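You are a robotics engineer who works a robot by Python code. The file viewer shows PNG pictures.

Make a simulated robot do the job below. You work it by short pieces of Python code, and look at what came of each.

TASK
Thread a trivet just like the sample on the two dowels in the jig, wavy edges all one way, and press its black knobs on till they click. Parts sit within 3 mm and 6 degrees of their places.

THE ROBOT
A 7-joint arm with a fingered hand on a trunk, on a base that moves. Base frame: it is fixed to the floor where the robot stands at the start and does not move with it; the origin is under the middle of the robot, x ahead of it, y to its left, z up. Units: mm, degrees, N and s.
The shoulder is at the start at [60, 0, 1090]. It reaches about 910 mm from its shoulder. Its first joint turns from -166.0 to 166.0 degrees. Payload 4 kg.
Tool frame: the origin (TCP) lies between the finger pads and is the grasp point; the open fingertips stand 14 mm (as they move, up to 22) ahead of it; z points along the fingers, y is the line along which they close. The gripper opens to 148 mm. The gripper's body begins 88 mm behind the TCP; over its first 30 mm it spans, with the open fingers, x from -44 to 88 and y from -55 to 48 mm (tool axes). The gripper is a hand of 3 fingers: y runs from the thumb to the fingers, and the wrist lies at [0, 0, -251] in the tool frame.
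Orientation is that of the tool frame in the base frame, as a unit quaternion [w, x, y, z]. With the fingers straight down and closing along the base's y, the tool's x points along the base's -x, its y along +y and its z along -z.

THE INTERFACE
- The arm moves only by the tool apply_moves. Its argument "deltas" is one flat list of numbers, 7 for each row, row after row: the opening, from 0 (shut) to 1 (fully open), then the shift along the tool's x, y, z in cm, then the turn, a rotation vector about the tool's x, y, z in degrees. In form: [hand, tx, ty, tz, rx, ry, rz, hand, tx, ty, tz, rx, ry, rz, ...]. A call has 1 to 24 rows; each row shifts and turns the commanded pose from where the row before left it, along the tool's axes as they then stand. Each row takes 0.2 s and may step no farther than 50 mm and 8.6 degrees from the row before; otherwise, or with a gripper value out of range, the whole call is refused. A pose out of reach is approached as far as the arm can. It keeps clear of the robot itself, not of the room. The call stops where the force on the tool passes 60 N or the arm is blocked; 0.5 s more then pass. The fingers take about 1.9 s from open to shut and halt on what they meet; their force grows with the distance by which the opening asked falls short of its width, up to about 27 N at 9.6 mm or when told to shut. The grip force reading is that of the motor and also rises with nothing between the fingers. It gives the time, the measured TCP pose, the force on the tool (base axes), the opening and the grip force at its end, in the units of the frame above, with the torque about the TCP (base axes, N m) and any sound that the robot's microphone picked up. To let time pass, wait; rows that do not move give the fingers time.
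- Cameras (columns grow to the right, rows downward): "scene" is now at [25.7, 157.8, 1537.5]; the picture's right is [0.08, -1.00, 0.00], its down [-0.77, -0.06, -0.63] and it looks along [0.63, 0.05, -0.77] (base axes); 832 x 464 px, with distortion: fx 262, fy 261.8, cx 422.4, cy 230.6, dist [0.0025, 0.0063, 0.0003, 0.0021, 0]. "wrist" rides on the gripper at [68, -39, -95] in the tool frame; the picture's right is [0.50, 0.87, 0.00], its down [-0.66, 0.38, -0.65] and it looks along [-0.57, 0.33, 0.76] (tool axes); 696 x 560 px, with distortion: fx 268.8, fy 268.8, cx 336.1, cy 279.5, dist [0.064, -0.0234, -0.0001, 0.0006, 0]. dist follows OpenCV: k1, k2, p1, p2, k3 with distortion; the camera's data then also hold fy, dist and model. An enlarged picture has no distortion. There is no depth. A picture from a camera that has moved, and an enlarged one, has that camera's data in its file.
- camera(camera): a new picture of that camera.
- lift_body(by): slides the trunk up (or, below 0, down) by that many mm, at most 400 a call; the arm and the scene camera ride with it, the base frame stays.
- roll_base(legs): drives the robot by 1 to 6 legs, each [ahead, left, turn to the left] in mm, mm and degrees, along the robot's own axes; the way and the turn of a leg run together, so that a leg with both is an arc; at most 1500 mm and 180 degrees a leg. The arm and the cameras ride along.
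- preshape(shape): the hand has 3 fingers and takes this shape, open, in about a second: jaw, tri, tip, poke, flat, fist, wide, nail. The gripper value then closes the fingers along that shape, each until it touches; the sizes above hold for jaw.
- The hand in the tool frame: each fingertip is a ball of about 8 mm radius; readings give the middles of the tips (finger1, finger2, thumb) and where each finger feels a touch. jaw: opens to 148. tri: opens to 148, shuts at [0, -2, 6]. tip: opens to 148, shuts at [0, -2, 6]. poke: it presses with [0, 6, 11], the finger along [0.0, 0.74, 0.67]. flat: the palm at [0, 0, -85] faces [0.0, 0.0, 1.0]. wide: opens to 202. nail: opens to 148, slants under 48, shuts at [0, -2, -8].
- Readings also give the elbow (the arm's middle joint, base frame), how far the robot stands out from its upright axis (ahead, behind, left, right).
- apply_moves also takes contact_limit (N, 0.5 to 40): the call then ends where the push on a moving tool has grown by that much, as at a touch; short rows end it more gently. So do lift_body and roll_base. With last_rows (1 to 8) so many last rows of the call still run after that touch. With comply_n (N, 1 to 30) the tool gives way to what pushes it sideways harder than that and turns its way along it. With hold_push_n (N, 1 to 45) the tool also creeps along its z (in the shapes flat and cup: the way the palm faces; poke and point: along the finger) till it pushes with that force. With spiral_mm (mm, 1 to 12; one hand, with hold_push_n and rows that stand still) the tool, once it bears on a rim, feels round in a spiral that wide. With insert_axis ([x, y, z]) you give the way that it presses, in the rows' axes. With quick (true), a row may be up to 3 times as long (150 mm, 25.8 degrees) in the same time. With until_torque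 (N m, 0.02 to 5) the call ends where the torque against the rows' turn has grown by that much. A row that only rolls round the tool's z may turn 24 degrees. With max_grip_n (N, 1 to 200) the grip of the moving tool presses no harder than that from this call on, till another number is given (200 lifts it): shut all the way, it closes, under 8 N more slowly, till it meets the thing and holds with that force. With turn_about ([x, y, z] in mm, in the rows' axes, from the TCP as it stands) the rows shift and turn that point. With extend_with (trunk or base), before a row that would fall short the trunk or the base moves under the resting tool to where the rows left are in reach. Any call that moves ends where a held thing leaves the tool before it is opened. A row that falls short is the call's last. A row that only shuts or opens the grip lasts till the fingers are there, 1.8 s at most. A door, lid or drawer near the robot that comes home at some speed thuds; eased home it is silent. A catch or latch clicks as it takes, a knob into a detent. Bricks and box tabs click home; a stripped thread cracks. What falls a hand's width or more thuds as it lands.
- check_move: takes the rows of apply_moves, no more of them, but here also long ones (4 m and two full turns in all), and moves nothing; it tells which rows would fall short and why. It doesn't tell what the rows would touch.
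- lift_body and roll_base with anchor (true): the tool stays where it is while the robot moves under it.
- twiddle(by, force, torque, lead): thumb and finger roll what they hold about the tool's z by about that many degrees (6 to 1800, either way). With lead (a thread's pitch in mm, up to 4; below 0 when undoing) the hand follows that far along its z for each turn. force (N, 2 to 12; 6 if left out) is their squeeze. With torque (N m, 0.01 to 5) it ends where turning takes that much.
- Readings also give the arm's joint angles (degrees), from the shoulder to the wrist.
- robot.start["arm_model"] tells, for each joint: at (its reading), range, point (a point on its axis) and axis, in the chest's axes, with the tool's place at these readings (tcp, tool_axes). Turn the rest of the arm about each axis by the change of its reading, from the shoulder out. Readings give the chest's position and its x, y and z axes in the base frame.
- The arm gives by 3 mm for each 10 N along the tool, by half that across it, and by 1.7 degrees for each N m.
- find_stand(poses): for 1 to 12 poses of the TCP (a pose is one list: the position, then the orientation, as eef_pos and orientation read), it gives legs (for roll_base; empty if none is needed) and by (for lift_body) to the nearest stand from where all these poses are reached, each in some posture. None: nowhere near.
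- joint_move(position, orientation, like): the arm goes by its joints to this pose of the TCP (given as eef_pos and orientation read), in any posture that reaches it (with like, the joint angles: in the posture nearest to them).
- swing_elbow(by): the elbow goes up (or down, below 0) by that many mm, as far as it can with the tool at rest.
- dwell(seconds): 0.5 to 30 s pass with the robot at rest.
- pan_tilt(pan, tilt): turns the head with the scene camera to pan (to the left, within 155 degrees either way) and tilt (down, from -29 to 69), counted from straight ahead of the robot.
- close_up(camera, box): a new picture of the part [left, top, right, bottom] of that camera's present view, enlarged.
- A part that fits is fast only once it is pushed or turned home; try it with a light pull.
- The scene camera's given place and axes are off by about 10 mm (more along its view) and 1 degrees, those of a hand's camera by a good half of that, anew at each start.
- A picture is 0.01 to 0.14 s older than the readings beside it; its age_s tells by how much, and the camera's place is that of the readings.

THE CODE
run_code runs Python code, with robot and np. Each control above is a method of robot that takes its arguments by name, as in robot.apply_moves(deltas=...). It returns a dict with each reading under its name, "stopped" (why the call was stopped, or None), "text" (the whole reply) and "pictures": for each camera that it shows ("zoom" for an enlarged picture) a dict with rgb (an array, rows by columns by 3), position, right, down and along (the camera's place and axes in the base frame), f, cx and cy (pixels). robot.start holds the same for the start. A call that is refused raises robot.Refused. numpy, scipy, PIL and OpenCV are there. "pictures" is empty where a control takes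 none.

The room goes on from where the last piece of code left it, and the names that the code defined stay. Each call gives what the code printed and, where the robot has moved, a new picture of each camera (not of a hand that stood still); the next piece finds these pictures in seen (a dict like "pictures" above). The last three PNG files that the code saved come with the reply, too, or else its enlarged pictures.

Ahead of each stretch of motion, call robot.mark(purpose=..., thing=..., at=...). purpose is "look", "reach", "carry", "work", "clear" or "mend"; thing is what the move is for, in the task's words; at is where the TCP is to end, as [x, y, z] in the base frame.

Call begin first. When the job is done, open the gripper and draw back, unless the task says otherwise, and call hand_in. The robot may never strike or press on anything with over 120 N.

Request:
begin()

```text
The code runs in /workdir/runs/start0.
t: 0.0
eef_pos: [379.1, 116.0, 1157.0]
orientation: [-0.001, 0.0, 1.0, 0.0]
force: [-0.6, 0.5, -1.0]
moment: [0.0, -0.03, 0.02]
finger_gap: 147.6
finger_force: 0.1
shape: jaw
fingertips: [[70.9, 40.6, 6.1], [-71.0, 41.3, 5.7], [-0.2, -82.2, 5.8]]
joint angles: [-36.0, -3.9, -15.1, 103.8, -1.0, 80.0, -68.9]
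elbow: [73.7, -2.9, 1426.4]
trunk travel left (down, up): [-525.0, 65.0]
robot x, y, heading: [0.6, 0.9, 0.0]
stands out: [461.0, 285.0, 334.0, 261.0]
chest position: [-0.4, 0.1, 1089.4]
chest axes: [[1.0, 0.0, 0.0], [0.0, 1.0, -0.0001], [0.0, 0.0001, 1.0]]
head pan, tilt: [4.5, 50.7]
at 0 s; pictures: scene, wrist
```

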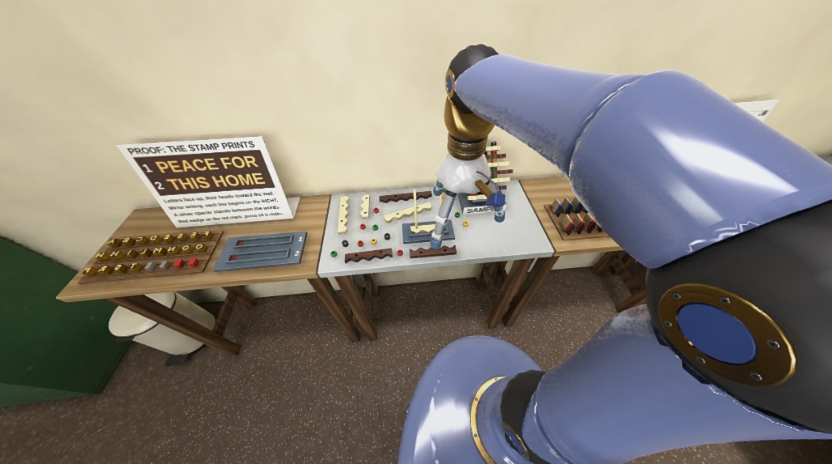

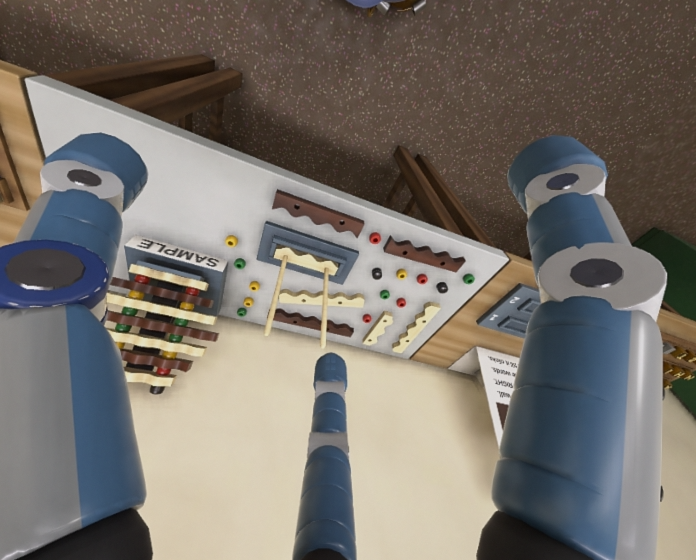

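```python
import json
print(robot.start.keys())
for k,v in robot.start.items():
    if k!='pictures': print(k, v)
for c,p in robot.start['pictures'].items():
    print(c,{k:v for k,v in p.items() if k!='rgb'})
from PIL import Image
r=robot.close_up(camera='scene',box=[320,170,470,280])
print(r['text'])
Image.fromarray(r['pictures']['zoom']['rgb']).save('a.png')
r=robot.close_up(camera='wrist',box=[90,220,250,400])
Image.fromarray(r['pictures']['zoom']['rgb']).save('b.png')
r=robot.close_up(camera='wrist',box=[210,170,490,380])
Image.fromarray(r['pictures']['zoom']['rgb']).save('c.png')
print({k:v for k,v in r['pictures']['zoom'].items() if k!='rgb'})
```

```text
dict_keys(['stopped', 'text', 't', 'eef_pos', 'orientation', 'force', 'moment', 'finger_gap', 'finger_force', 'shape', 'fingertips', 'joint angles', 'elbow', 'trunk travel left (down, up)', 'robot x, y, heading', 'stands out', 'chest position', 'chest axes', 'head pan, tilt', 'pictures', 'arm_model'])
stopped None
text t: 0.0
eef_pos: [379.1, 116.0, 1157.0]
orientation: [-0.001, 0.0, 1.0, 0.0]
force: [-0.6, 0.5, -1.0]
moment: [0.0, -0.03, 0.02]
finger_gap: 147.6
finger_force: 0.1
shape: jaw
fingertips: [[70.9, 40.6, 6.1], [-71.0, 41.3, 5.7], [-0.2, -82.2, 5.8]]
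joint angles: [-36.0, -3.9, -15.1, 103.8, -1.0, 80.0, -68.9]
elbow: [73.7, -2.9, 1426.4]
trunk travel left (down, up): [-525.0, 65.0]
robot x, y, heading: [0.6, 0.9, 0.0]
stands out: [461.0, 285.0, 334.0, 261.0]
chest position: [-0.4, 0.1, 1089.4]
chest axes: [[1.0, 0.0, 0.0], [0.0, 1.0, -0.0001], [0.0, 0.0001, 1.0]]
head pan, tilt: [4.5, 50.7]
t 0.0
eef_pos [379.1, 116.0, 1157.0]
orientation [-0.001, 0.0, 1.0, 0.0]
force [-0.6, 0.5, -1.0]
moment [0.0, -0.03, 0.02]
finger_gap 147.6
finger_force 0.1
shape jaw
fingertips [[70.9, 40.6, 6.1], [-71.0, 41.3, 5.7], [-0.2, -82.2, 5.8]]
joint angles [-36.0, -3.9, -15.1, 103.8, -1.0, 80.0, -68.9]
elbow [73.7, -2.9, 1426.4]
trunk travel left (down, up) [-525.0, 65.0]
robot x, y, heading [0.6, 0.9, 0.0]
stands out [461.0, 285.0, 334.0, 261.0]
chest position [-0.4, 0.1, 1089.4]
chest axes [[1.0, 0.0, 0.0], [0.0, 1.0, -0.0001], [0.0, 0.0001, 1.0]]
head pan, tilt [4.5, 50.7]
arm_model {'at': [-36.04, -3.94, -15.14, 103.81, -1.04, 80.01, -68.89], 'range': [[-164.0, 164.0], [-84.0, 118.0], [-147.0, 147.0], [2.0, 147.0], [-164.0, 164.0], [-115.0, 115.0], [-172.0, 172.0]], 'point': [[60.0, -0.1, -161.7], [60.0, -0.1, 0.2], [54.4, -4.2, 100.9], [75.3, -0.8, 338.4], [176.6, 37.6, 356.4], [378.6, 115.6, 318.2], [378.6, 115.6, 248.2]], 'axis': [[0.0, 0.0001, -1.0], [-0.5883, 0.8086, 0.0001], [-0.0556, -0.0405, 0.9976], [-0.3572, 0.9339, 0.018], [0.9187, 0.3547, -0.1736], [-0.3602, 0.9329, 0.0001], [-0.0001, 0.0001, -1.0]], 'slides': [False, False, False, False, False, False, False], 'tcp': [378.6, 115.6, 67.6], 'tool_axes': [[-1.0, 0.0, 0.0001], [0.0, 1.0, 0.0001], [-0.0001, 0.0001, -1.0]]}
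scene {'position': array([  25.7,  157.8, 1537.5]), 'right': array([ 7.880e-02, -9.969e-01,  1.000e-04]), 'down': array([-0.7713, -0.061 , -0.6335]), 'along': array([ 0.6316,  0.0499, -0.7737]), 'f': 262.0, 'cx': 422.4, 'cy': 230.6, 'fy': 261.8, 'dist': array([0.0025, 0.0063, 0.0003, 0.0021, 0.    ]), 'model': 'radial', 'age_s': 0.03}
wrist {'position': array([ 311.2,   76.5, 1251.5]), 'right': array([-4.990e-01,  8.666e-01,  6.000e-04]), 'down': array([0.6557, 0.3771, 0.6542]), 'along': array([ 0.5667,  0.3268, -0.7563]), 'f': 268.8, 'cx': 336.1, 'cy': 279.5, 'fy': 268.8, 'dist': array([ 0.064 , -0.0234, -0.0001,  0.0006,  0.    ]), 'model': 'radial', 'age_s': 0.037}
4.18 times; it has an f, cx and cy of its own
{'position': array([ 311.2,   76.5, 1251.5]), 'right': array([-4.990e-01,  8.666e-01,  6.000e-04]), 'down': array([0.6557, 0.3771, 0.6542]), 'along': array([ 0.5667,  0.3268, -0.7563]), 'f': 678.7, 'cx': 314.6, 'cy': 291.9, 'age_s': 0.037}
at 0 s; pictures: a.png, b.png, c.png
```

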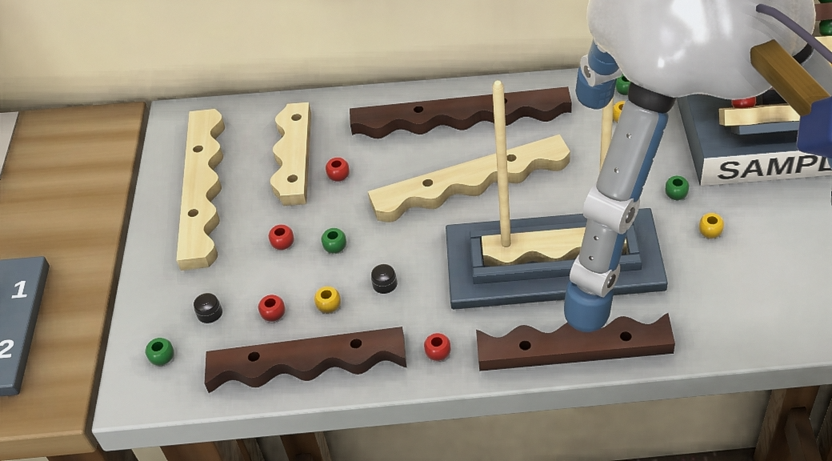

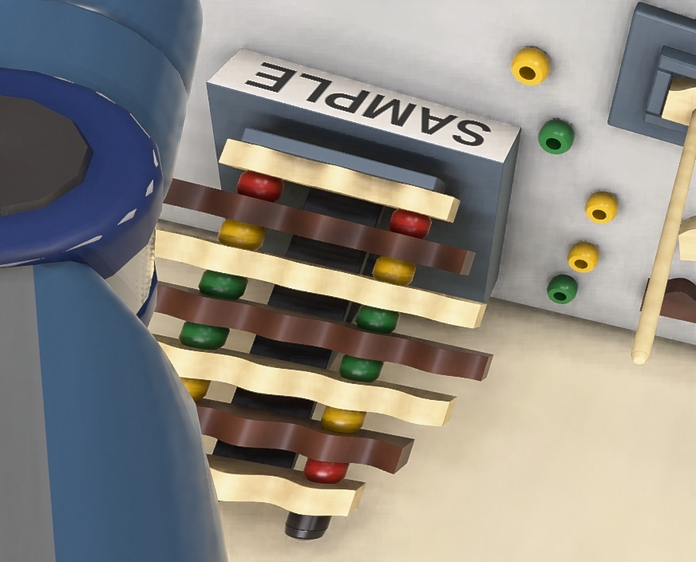

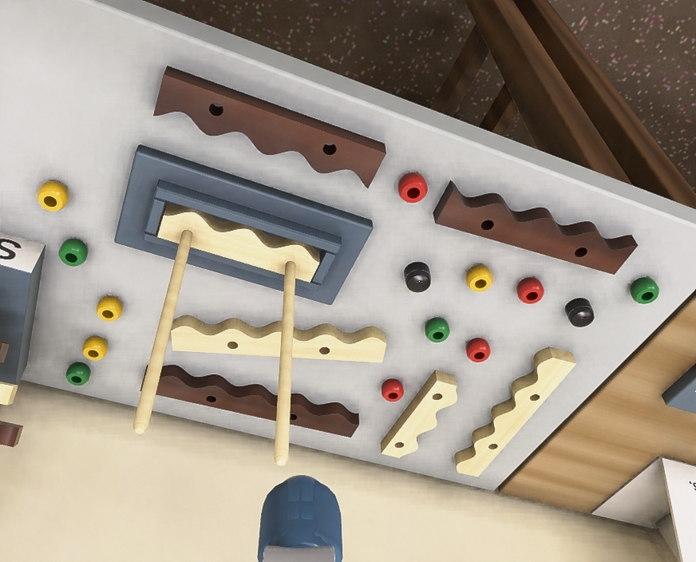

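```python
import cv2, pickle
from scipy.spatial.transform import Rotation as Rot
PICS={}
def zoom(cam,box,name,save=True,scale=1):
    r=robot.close_up(camera=cam,box=[int(b) for b in box])
    p=r['pictures']['zoom']; PICS[name]=p
    im=Image.fromarray(p['rgb'])
    if scale!=1: im=im.resize((int(im.width*scale),int(im.height*scale)),Image.LANCZOS)
    if save: im.save(name+'.png')
    return p
def ray(p,u,v):
    if 'dist' in p and p.get('dist') is not None:
        K=np.array([[p['f'],0,p['cx']],[0,p.get('fy',p['f']),p['cy']],[0,0,1.]])
        x,y=cv2.undistortPoints(np.array([[[u,v]]],float),K,np.array(p['dist'],float))[0,0]
    else:
        x=(u-p['cx'])/p['f']; y=(v-p['cy'])/p['f']
    d=np.array(p['along'])+x*np.array(p['right'])+y*np.array(p['down'])
    return np.array(p['position'],float), d/np.linalg.norm(d)
def onz(p,u,v,z):
    o,d=ray(p,u,v); return o+d*(z-o[2])/d[2]
def proj(p,X):
    X=np.atleast_2d(np.array(X,float))-np.array(p['position'])
    c=np.stack([X@np.array(p['right']),X@np.array(p['down']),X@np.array(p['along'])],1)
    if 'dist' in p and p.get('dist') is not None:
        K=np.array([[p['f'],0,p['cx']],[0,p.get('fy',p['f']),p['cy']],[0,0,1.]])
        uv,_=cv2.projectPoints(c,np.zeros(3),np.zeros(3),K,np.array(p['dist'],float)); return uv[:,0]
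    return np.stack([p['cx']+p['f']*c[:,0]/c[:,2],p['cy']+p['f']*c[:,1]/c[:,2]],1)
def tri(rays):
    A=np.zeros((3,3));b=np.zeros(3)
    for o,d in rays:
        M=np.eye(3)-np.outer(d,d);A+=M;b+=M@o
    X=np.linalg.solve(A,b)
    return X,[float(np.linalg.norm((np.eye(3)-np.outer(d,d))@(X-o))) for o,d in rays]
p=zoom('scene',[325,180,464,280],'s0')
print({k:v for k,v in p.items() if k!='rgb'},p['rgb'].shape)
p=zoom('scene',[440,130,540,230],'s1')
print({k:v for k,v in p.items() if k!='rgb'},p['rgb'].shape)
p=zoom('wrist',[235,175,385,360],'w0')
print({k:v for k,v in p.items() if k!='rgb'},p['rgb'].shape)
```

```text
{'position': array([  25.7,  157.8, 1537.5]), 'right': array([ 7.880e-02, -9.969e-01,  1.000e-04]), 'down': array([-0.7713, -0.061 , -0.6335]), 'along': array([ 0.6316,  0.0499, -0.7737]), 'f': 1205.8, 'cx': 544.9, 'cy': 233.1, 'age_s': 0.03} (461, 832, 3)
{'position': array([  25.7,  157.8, 1537.5]), 'right': array([ 7.880e-02, -9.969e-01,  1.000e-04]), 'down': array([-0.7713, -0.061 , -0.6335]), 'along': array([ 0.6316,  0.0499, -0.7737]), 'f': 1206.9, 'cx': 105.7, 'cy': 463.3, 'age_s': 0.03} (461, 832, 3)
{'position': array([ 311.2,   76.5, 1251.5]), 'right': array([-4.990e-01,  8.666e-01,  6.000e-04]), 'down': array([0.6557, 0.3771, 0.6542]), 'along': array([ 0.5667,  0.3268, -0.7563]), 'f': 823.1, 'cx': 426.8, 'cy': 316.9, 'age_s': 0.037} (562, 696, 3)
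at 0 s; pictures: s0.png, s1.png, w0.png
```

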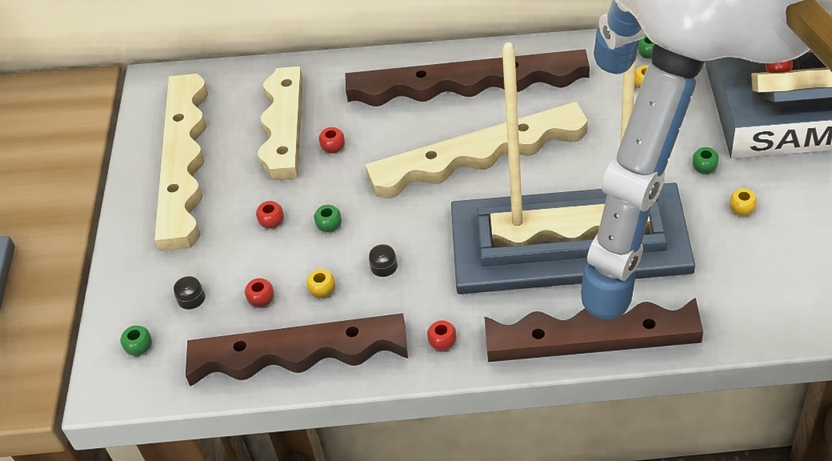

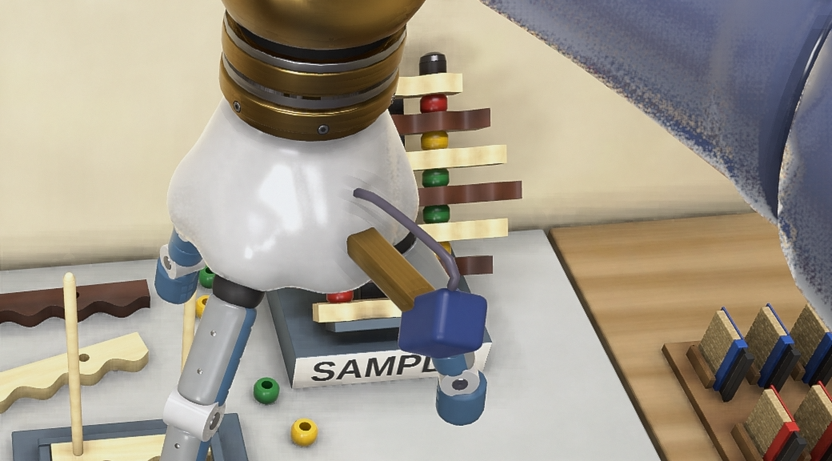

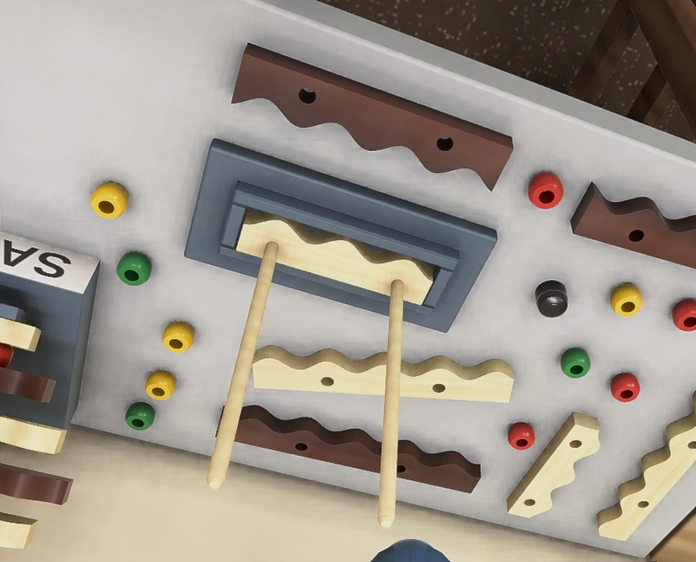

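```python
s0,w0=PICS['s0'],PICS['w0']
for n,a,b in [('red',(441,329),(546,194)),('dk h1',(538,333),(445,143)),('dk h2',(649,323),(307,95)),('lt h1',(431,155),(438,388)),('lt h2',(523,127),(327,381)),('dowtop',(509,46),(386,521)),('dowbase',(517,222),(397,284)),
  ('yel',(743,196),(109,205)),('grn',(705,154),(133,273)),('short h',(286,83),(530,502)),('short h2',(283,150),(576,444)),('dark far',(421,74),(401,468)),('knob',(383,253),(553,302))]:
    X,e=tri([ray(s0,*a),ray(w0,*b)]);print(n,X.round(1),np.round(e,1))
```

```text
red [503.8 268.8 837.6] [0.4 0.4]
dk h1 [504.3 200.  839.1] [0.9 0.9]
dk h2 [515.6 121.7 842.6] [2.2 2.2]
lt h1 [685.4 302.5 823.6] [2.1 2.1]
lt h2 [730.1 231.8 814.4] [1. 1.]
dowtop [ 608.6  226.5 1014.5] [2.1 2.1]
dowbase [606.9 224.9 837. ] [0.2 0.2]
yel [652.5  49.5 825.7] [4.1 4.1]
grn [736.4  76.  782. ] [3.2 3.2]
short h [757.9 436.  827.8] [4.5 4.5]
short h2 [674.4 419.8 833.7] [3.8 3.8]
dark far [780.1 323.9 823.3] [2.7 2.7]
knob [569.7 321.2 836.4] [0.1 0.1]
at 0 s; pictures: none, as the robot has not moved
```

```python
zt=825
for n,uv,h in [('dFL',[(187,341),(403,314),(239,346),(352,331)],12),('dFR',[(487,347),(703,328),(538,333),(649,323)],12),('dFar',[(346,73),(588,50),(421,74),(517,66)],12),('lMid',[(366,163),(578,102),(431,155),(523,127)],12),('lLeft',[(168,75),(155,238),(178,117),(173,187)],12),('lShort',[(300,67),(297,168),(286,83),(283,150)],12)]:
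    P=[onz(s0,*a,zt+h)[:2] for a in uv]
    print(n,np.round(P,0).tolist(),'len',np.linalg.norm(P[0]-P[1]).round(1),'holes',np.linalg.norm(P[2]-P[3]).round(1))
for n,a in [('r1',(441,335)),('r2',(259,292)),('r3',(270,214)),('r4',(331,139)),('g1',(135,340)),('g2',(327,217)),('g3',(705,159)),('g4',(648,46)),('y1',(320,282)),('y2',(743,201)),('y3',(643,76)),('k1',(189,292)),('k2',(383,260))]:
    print(n,onz(s0,*a,zt+7).round(0))
print('table',[onz(s0,*a,zt).round(0) for a in [(63,428),(128,64),(832,357)]])
s1=PICS['s1']
print('sample',[onz(s1,*a,zt).round(0) for a in [(293,388),(487,372),(543,230)]])
def quat_of(R):
    q=Rot.from_matrix(R).as_quat(); return [q[3],q[0],q[1],q[2]]
def Rdown(yaw):
    # yaw: direction of the tool's +y in the base (deg from base +x)
    a=np.radians(yaw); y=np.array([np.cos(a),np.sin(a),0]); z=np.array([0,0,-1.]); x=np.cross(y,z)
    return np.stack([x,y,z],1)
print(Rdown(90),quat_of(Rdown(90)))
poses=[[490,480,835]+quat_of(Rdown(0)),[760,290,835]+quat_of(Rdown(0)),[770,90,835]+quat_of(Rdown(0)),[680,490,835]+quat_of(Rdown(90)),[700,420,835]+quat_of(Rdown(-90)),[500,160,835]+quat_of(Rdown(180)),[610,185,1060]+quat_of(Rdown(0)),[760,290,1060]+quat_of(Rdown(0)),[680,490,1000]+quat_of(Rdown(90)),[770,90,1000]+quat_of(Rdown(0))]
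print(robot.find_stand(poses=poses)['text'])
```

```text
dFL [[481.0, 445.0], [515.0, 298.0], [479.0, 408.0], [498.0, 331.0]] len 151.2 holes 78.5
dFR [[492.0, 235.0], [520.0, 85.0], [507.0, 201.0], [521.0, 123.0]] len 152.7 holes 79.0
dFar [[758.0, 384.0], [803.0, 182.0], [762.0, 321.0], [778.0, 241.0]] len 206.5 holes 81.3
lMid [[658.0, 349.0], [739.0, 187.0], [670.0, 299.0], [707.0, 229.0]] len 181.6 holes 78.9
lLeft [[744.0, 533.0], [570.0, 493.0], [696.0, 511.0], [621.0, 494.0]] len 178.4 holes 76.9
lShort [[762.0, 424.0], [648.0, 402.0], [742.0, 432.0], [666.0, 417.0]] len 116.3 holes 77.1
r1 [503. 269. 832.]
r2 [530. 406. 832.]
r3 [604. 415. 832.]
r4 [686. 383. 832.]
g1 [482. 484. 832.]
g2 [604. 371. 832.]
g3 [688.  82. 832.]
g4 [818. 131. 832.]
y1 [543. 364. 832.]
y2 [646.  53. 832.]
y3 [780. 134. 832.]
k1 [526. 457. 832.]
k2 [566. 321. 832.]
table [array([412., 514., 825.]), array([767., 577., 825.]), array([511.,  -7., 825.])]
sample [array([697.,  60., 825.]), array([727., -98., 825.]), array([ 911., -170.,  825.])]
[[-1.000000e+00  6.123234e-17  0.000000e+00]
 [ 6.123234e-17  1.000000e+00  0.000000e+00]
 [ 0.000000e+00  0.000000e+00 -1.000000e+00]] [np.float64(0.0), np.float64(3.061616997868383e-17), np.float64(1.0), np.float64(0.0)]
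legs: [[225.0, 300.0, 0.0], [0.0, 0.0, 15.0]]
by: 0.0
at 0 s; pictures: scene, wrist
```

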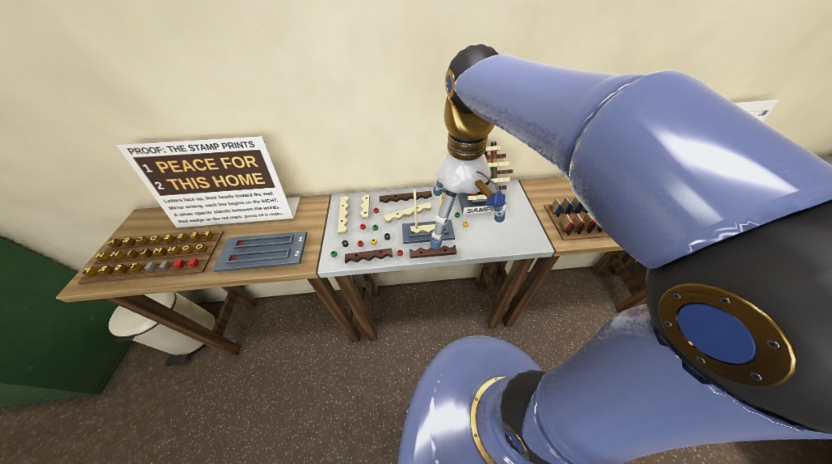

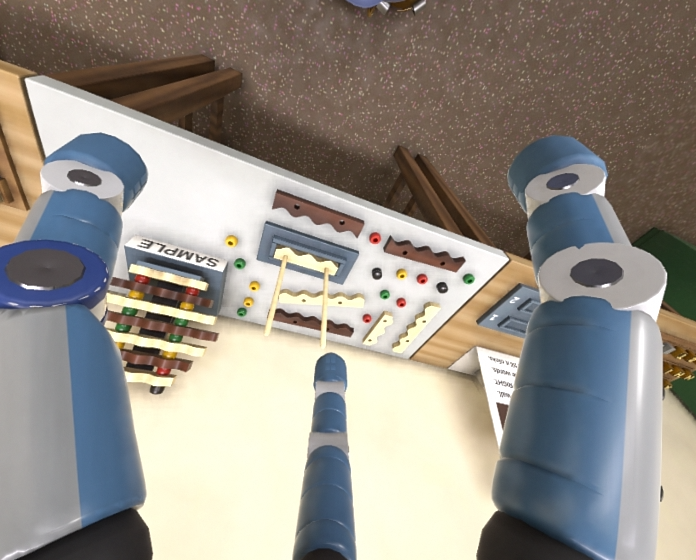

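```python
p=zoom('wrist',[100,230,235,400],'w_sample0',scale=1.5)
p=zoom('scene',[460,135,530,215],'s_sample0',scale=1.5)
p=zoom('wrist',[345,215,485,365],'w_left0',scale=1.5)
PICS['wstart']=seen['wrist'];PICS['sstart']=seen['scene']
```

```text
at 0 s; pictures: w_sample0.png, s_sample0.png, w_left0.png
```

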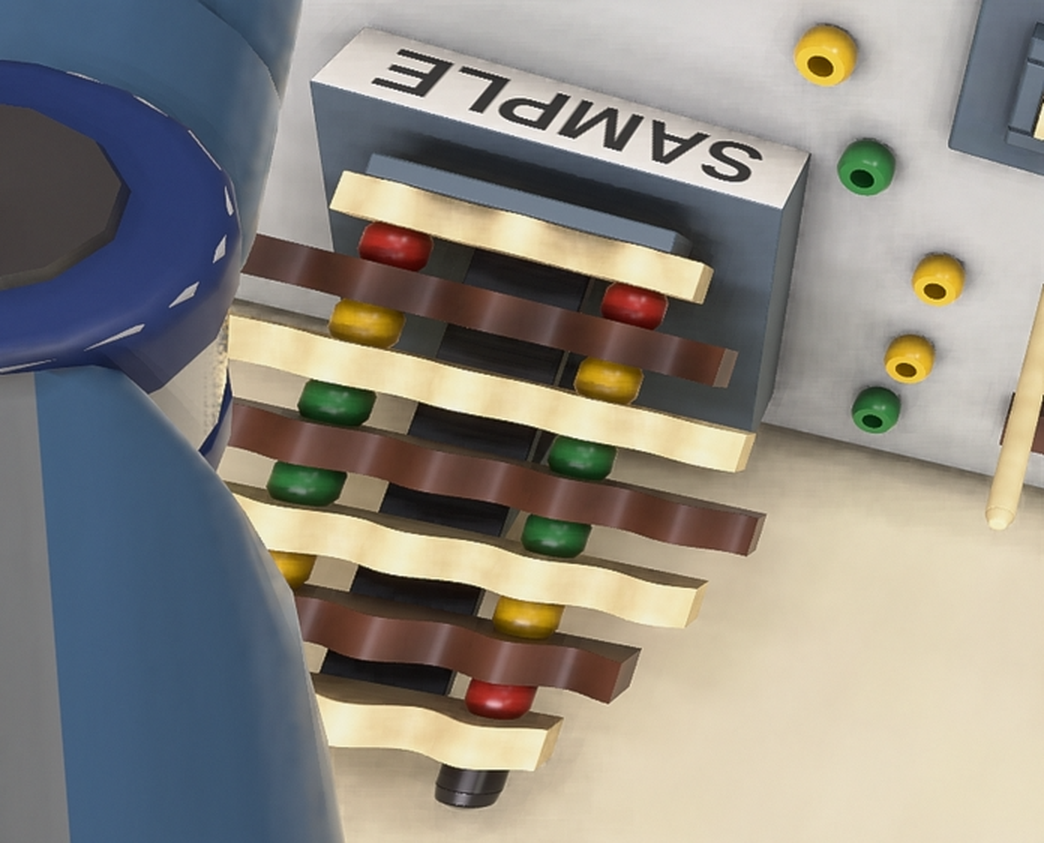

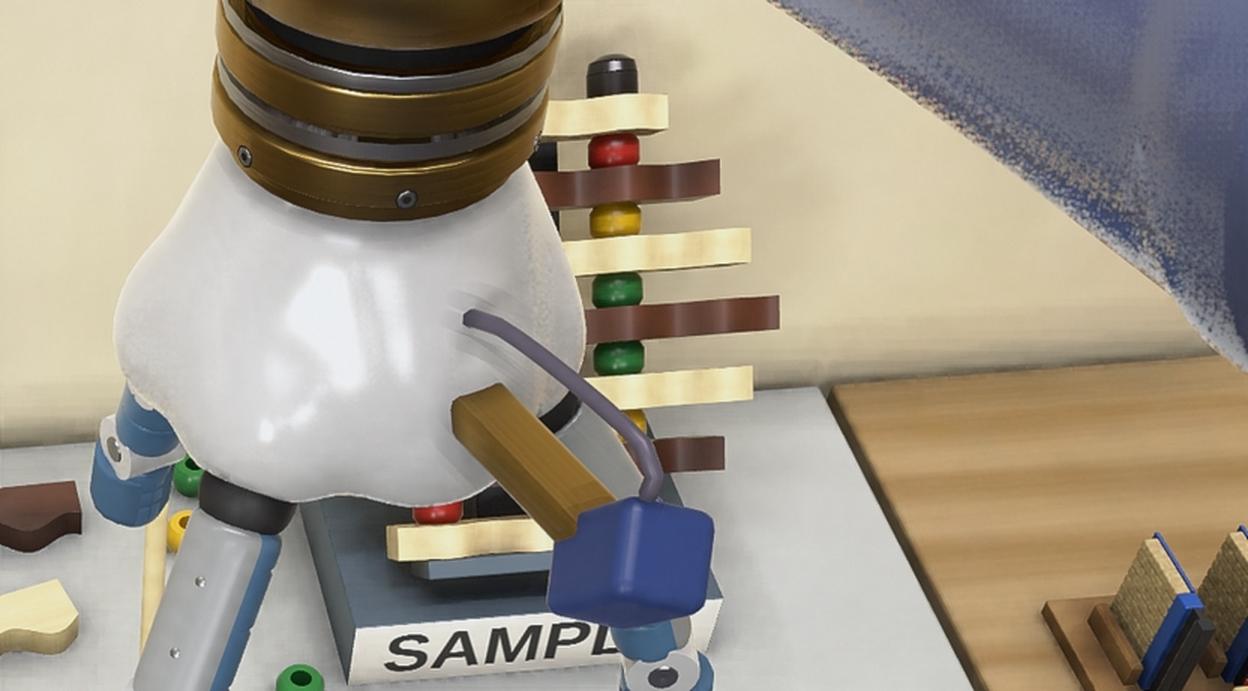

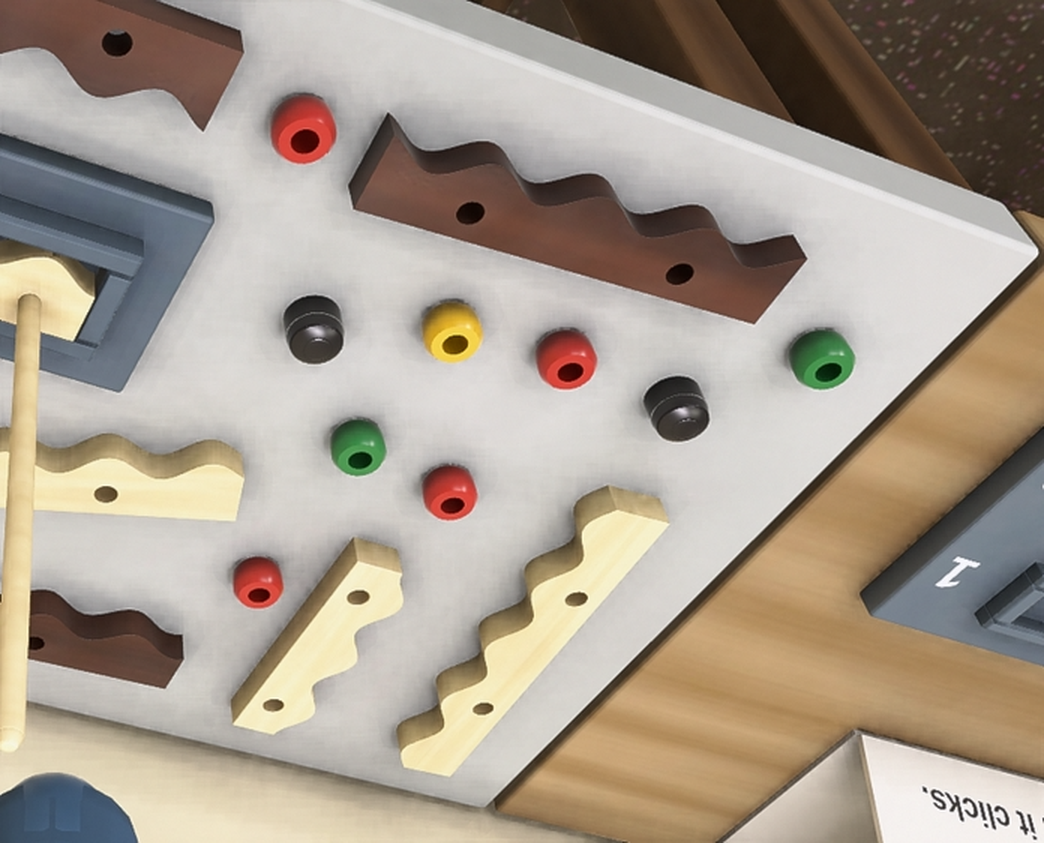

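```python
robot.mark(purpose='reach',thing='red bead',at=[522,350,1157])
r=robot.roll_base(legs=[[185,150,10.8]])
print(r['text'])
```

```text
t: 1.9
eef_pos: [518.3, 349.7, 1157.1]
orientation: [0.0, -0.094, 0.996, 0.0]
force: [0.6, -0.3, 0.7]
moment: [0.04, -0.01, 0.01]
finger_gap: 147.6
finger_force: 0.1
shape: jaw
fingertips: [[70.9, 40.6, 6.1], [-71.0, 41.3, 5.7], [-0.2, -82.2, 5.8]]
joint angles: [-36.0, -3.9, -15.1, 103.8, -1.1, 80.0, -68.9]
elbow: [242.2, 180.1, 1428.6]
trunk travel left (down, up): [-525.0, 65.0]
robot x, y, heading: [167.5, 165.5, 10.5]
stands out: [461.0, 340.0, 334.0, 285.0]
chest position: [168.0, 167.2, 1089.9]
chest axes: [[0.9825, 0.1864, 0.0004], [-0.1864, 0.9825, 0.0002], [-0.0003, -0.0002, 1.0]]
head pan, tilt: [4.5, 50.7]
at 2 s; pictures: scene, wrist
```

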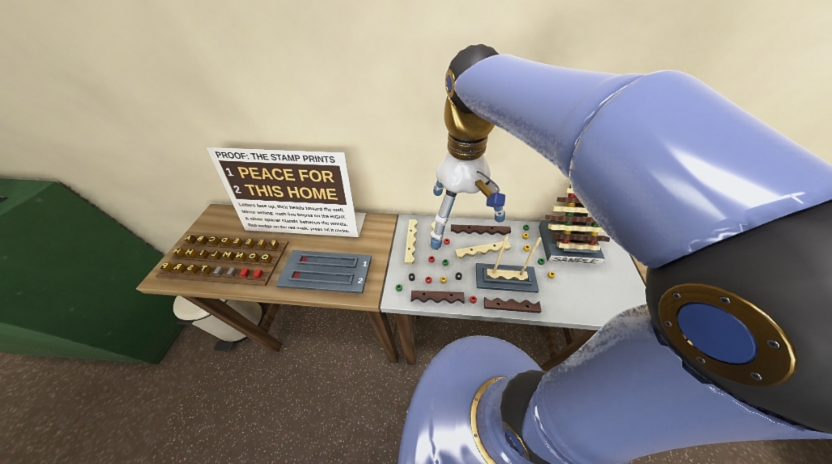

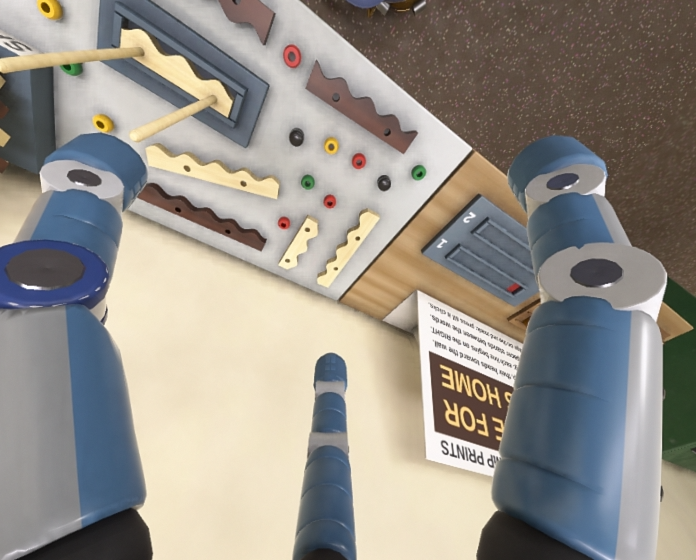

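```python
LAST=r
from scipy import optimize, ndimage
CAL={'wrist':np.zeros(6),'scene':np.zeros(6)}
def campose(p,cal=None):
    cam=p.get('cam')
    d=(cal or CAL)[cam]
    R=np.stack([p['right'],p['down'],p['along']],1).astype(float)
    U,_,Vt=np.linalg.svd(R);R=U@Vt
    return np.array(p['position'],float)+R@d[:3], R@Rot.from_rotvec(np.radians(d[3:])).as_matrix()
def ray(p,u,v,cal=None):
    if p.get('dist') is not None:
        K=np.array([[p['f'],0,p['cx']],[0,p.get('fy',p['f']),p['cy']],[0,0,1.]])
        x,y=cv2.undistortPoints(np.array([[[u,v]]],float),K,np.array(p['dist'],float))[0,0]
    else:
        x=(u-p['cx'])/p['f']; y=(v-p['cy'])/p['f']
    o,R=campose(p,cal); d=R@np.array([x,y,1.])
    return o,d/np.linalg.norm(d)
def proj(p,X,cal=None):
    o,R=campose(p,cal)
    c=(np.atleast_2d(np.array(X,float))-o)@R
    x=c[:,0]/c[:,2];y=c[:,1]/c[:,2]
    if p.get('dist') is not None:
        k1,k2,p1,p2,k3=p['dist'];r2=x*x+y*y;g=1+k1*r2+k2*r2*r2+k3*r2**3
        x,y=x*g+2*p1*x*y+p2*(r2+2*x*x), y*g+p1*(r2+2*y*y)+2*p2*x*y
    return np.stack([p['cx']+p['f']*x,p['cy']+p.get('fy',p['f'])*y],1)
for k,p in PICS.items(): p['cam']='wrist' if k[0]=='w' else 'scene'
def full(cam):
    p=robot.camera(camera=cam)['pictures'][cam]; p['cam']=cam; return p
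def zoom(cam,box,name=None,save=True,scale=1):
    r=robot.close_up(camera=cam,box=[int(round(b)) for b in box])
    p=r['pictures']['zoom']; p['cam']=cam
    if name:
        PICS[name]=p
        if save:
            im=Image.fromarray(p['rgb'])
            if scale!=1: im=im.resize((int(im.width*scale),int(im.height*scale)),Image.LANCZOS)
            im.save(name+'.png')
    return p
def zoom_at(pf,X,hw=None,name=None,save=False,scale=1):
    cam=pf['cam'];H,W=pf['rgb'].shape[:2]
    u,v=proj(pf,X)[0]
    hw=hw or W/12.; hh=hw*H/W
    u=min(max(u,hw),W-hw-1);v=min(max(v,hh),H-hh-1)
    return zoom(cam,[u-hw,v-hh,u+hw,v+hh],name,save,scale)
def rect(p,c,half=12,res=0.1,ang=0,halfy=None):
    # top-down patch on plane z=c[2]; picture up = direction ang (deg) in base, picture right = ang-90
    hy=halfy or half
    a=np.radians(ang);e_up=np.array([np.cos(a),np.sin(a),0]);e_r=np.array([np.sin(a),-np.cos(a),0])
    gx=np.arange(-half,half+1e-6,res);gy=np.arange(-hy,hy+1e-6,res)
    A,B=np.meshgrid(gx,gy)
    X=np.array(c,float)+A[...,None]*e_r-B[...,None]*e_up
    uv=proj(p,X.reshape(-1,3)).reshape(A.shape+(2,)).astype(np.float32)
    return cv2.remap(p['rgb'],uv[...,0],uv[...,1],cv2.INTER_CUBIC),X
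pw=full('wrist');ps=full('scene');PICS['wA']=pw;PICS['sA']=ps
zoom('scene',[385,205,555,320],'sA0',scale=1.5)
zoom('scene',[515,175,625,275],'sA1',scale=1.5)
zoom('wrist',[240,30,450,290],'wA0',scale=1.5)
zoom('wrist',[0,0,290,230],'wA1',save=False)
```

```text
at 2 s; pictures: sA0.png, sA1.png, wA0.png
```

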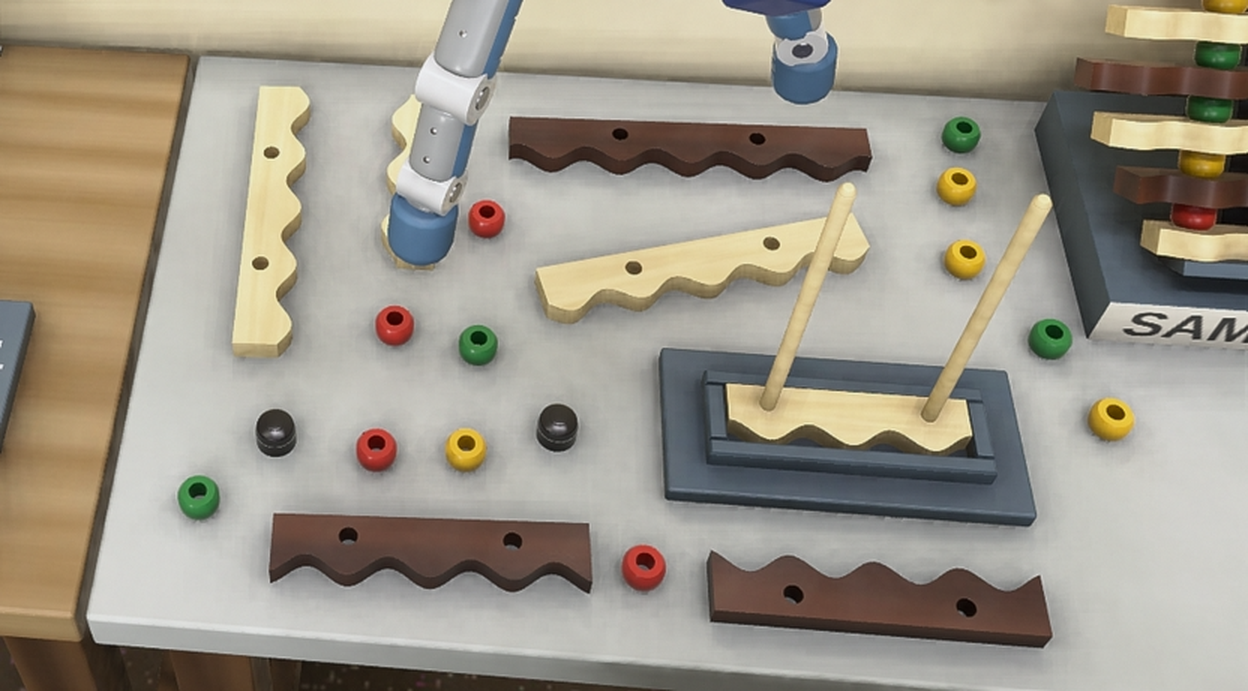

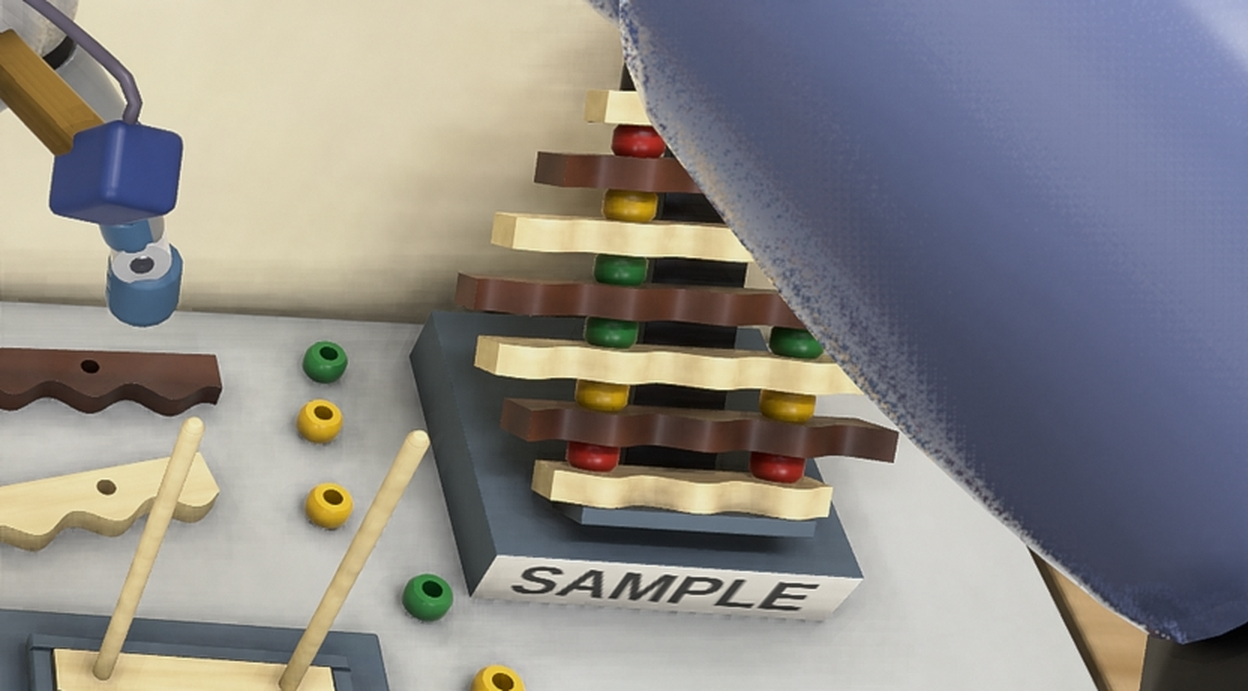

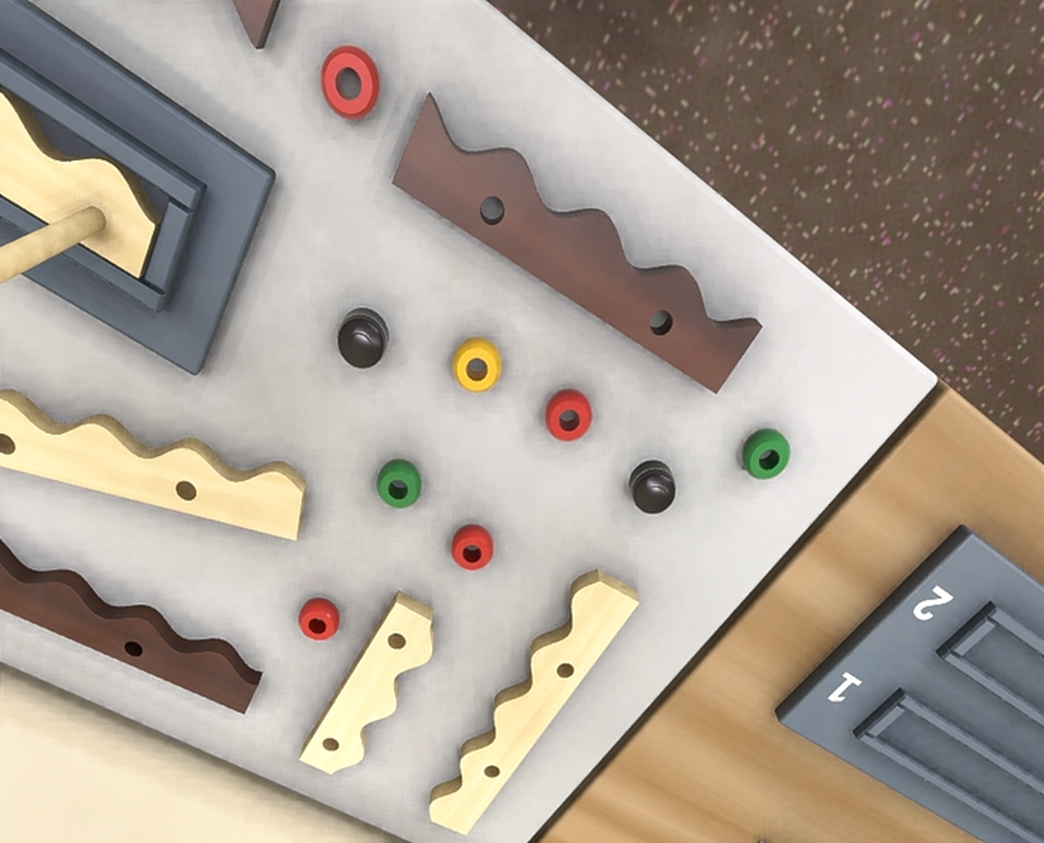

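```python
sA0=PICS['sA0']
init={'r1':(645,561),'r2':(376,443),'r3':(394,318),'r4':(487,211),'g1':(197,490),'g2':(478,338),'g3':(1053,333),'g4':(964,127),'y1':(465,443),'y2':(1115,413),'y3':(959,179),'y4':(967,252),
'dFLa':(348,535),'dFLb':(512,541),'dFRa':(793,593),'dFRb':(966,607),'dFara':(620,134),'dFarb':(757,138),'lMida':(634,268),'lMidb':(771,243),'lLefta':(271,152),'lLeftb':(260,263)}
PT={k:onz(sA0,(u+.5)/1.5-.5,(v+.5)/1.5-.5,838) for k,(u,v) in init.items()}
PT['lShorta']=np.array([742,432,838.]);PT['lShortb']=np.array([666,417,838.])
def fitcircle(p,c,r0=4.5,search=5,res=0.1,rr=(3.6,5.6),mode='abs',arc=None):
    half=search+rr[1]+2
    im,X=rect(p,c,half,res)
    f=cv2.GaussianBlur(im.astype(np.float32),(0,0),2)
    gx=cv2.Sobel(f,cv2.CV_32F,1,0,ksize=3)/8;gy=cv2.Sobel(f,cv2.CV_32F,0,1,ksize=3)/8
    th=np.linspace(0,2*np.pi,72,endpoint=False)
    n=im.shape[0];c0=(n-1)/2
    def score(cx,cy,r):
        cx=np.atleast_1d(cx)[:,None];cy=np.atleast_1d(cy)[:,None]
        x=(cx+r/res*np.cos(th)).astype(np.float32);y=(cy+r/res*np.sin(th)).astype(np.float32)
        g=cv2.remap(gx,x,y,cv2.INTER_LINEAR)*np.cos(th)[None,:,None]+cv2.remap(gy,x,y,cv2.INTER_LINEAR)*np.sin(th)[None,:,None]
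        return np.sqrt(np.linalg.norm(g,axis=2)).mean(1)
    s=np.arange(-search/res,search/res+1,2);A,B=np.meshgrid(s,s)
    best=(-1,)
    for r in np.arange(rr[0],rr[1]+.01,0.2):
        sc=score(c0+A.ravel(),c0+B.ravel(),r);i=sc.argmax()
        if sc[i]>best[0]:best=(sc[i],c0+A.ravel()[i],c0+B.ravel()[i],r)
    # refine by edge points
    _,cx,cy,r=best
    for it in range(3):
        rs=np.arange(-0.7,0.71,0.05)+r
        x=(cx+rs[:,None]/res*np.cos(th)).astype(np.float32);y=(cy+rs[:,None]/res*np.sin(th)).astype(np.float32)
        g=np.linalg.norm(cv2.remap(gx,x,y,cv2.INTER_LINEAR)*np.cos(th)[None,:,None]+cv2.remap(gy,x,y,cv2.INTER_LINEAR)*np.sin(th)[None,:,None],axis=2)
        k=g.argmax(0);ok=(k>0)&(k<len(rs)-1)
        px=cx+rs[k]/res*np.cos(th);py=cy+rs[k]/res*np.sin(th)
        if ok.sum()<12:break
        o=optimize.least_squares(lambda q:(np.hypot(px[ok]-q[0],py[ok]-q[1])-q[2])*res,[cx,cy,r/res],loss='soft_l1',f_scale=0.1)
        cx,cy,r=o.x[0],o.x[1],o.x[2]*res
    P=np.array([ndimage.map_coordinates(X[...,i],[[cy],[cx]],order=1)[0] for i in range(3)])
    vis=im.copy();cv2.circle(vis,(int(cx*16),int(cy*16)),int(r/res*16),(0,255,255),1,cv2.LINE_AA,4)
    return dict(P=P,r=r,uv=proj(p,P)[0],score=best[0],vis=vis,n=int(ok.sum()))
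def montage(items,name,cols=8,size=160):
    rows=(len(items)+cols-1)//cols
    M=np.zeros((rows*size,cols*size,3),np.uint8)
    for i,(t,im) in enumerate(items):
        im=cv2.resize(im,(size,size),interpolation=cv2.INTER_AREA).copy()
        cv2.putText(im,t,(2,12),cv2.FONT_HERSHEY_SIMPLEX,0.42,(255,0,255),1,cv2.LINE_AA)
        M[i//cols*size:(i//cols+1)*size,i%cols*size:(i%cols+1)*size]=im
    Image.fromarray(M).save(name+'.png')
def inview(p,X,m=8):
    o,R=campose(p)
    if (np.array(X)-o)@R[:,2]<10: return False
    u,v=proj(p,X)[0];H,W=p['rgb'].shape[:2]
    return m<u<W-m and m<v<H-m
FITS={}
def survey(tag,pf,names,search=7,live=True,pics=None):
    items=[]
    for k in names:
        if live:
            if not inview(pf,PT[k]):continue
            p=zoom_at(pf,PT[k])
        else:
            c=[q for q in pics if inview(q,PT[k],20)]
            if not c: continue
            p=c[0]
        f=fitcircle(p,PT[k],search=search);f['p']={a:b for a,b in p.items() if a!='rgb'}
        FITS[(tag,k)]=f;items.append(('%s %.1f'%(k,f['r']),f['vis']))
    return items
names=list(PT)
it=survey('sA',ps,names)+survey('wA',pw,names,search=10)
montage(it,'m1')
it=survey('s0',None,names,10,False,[PICS['s0']])+survey('w0',None,names,12,False,[PICS['w_left0'],PICS['w0']])
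montage(it,'m2')
```

```text
at 2 s; pictures: m1.png, m2.png
```

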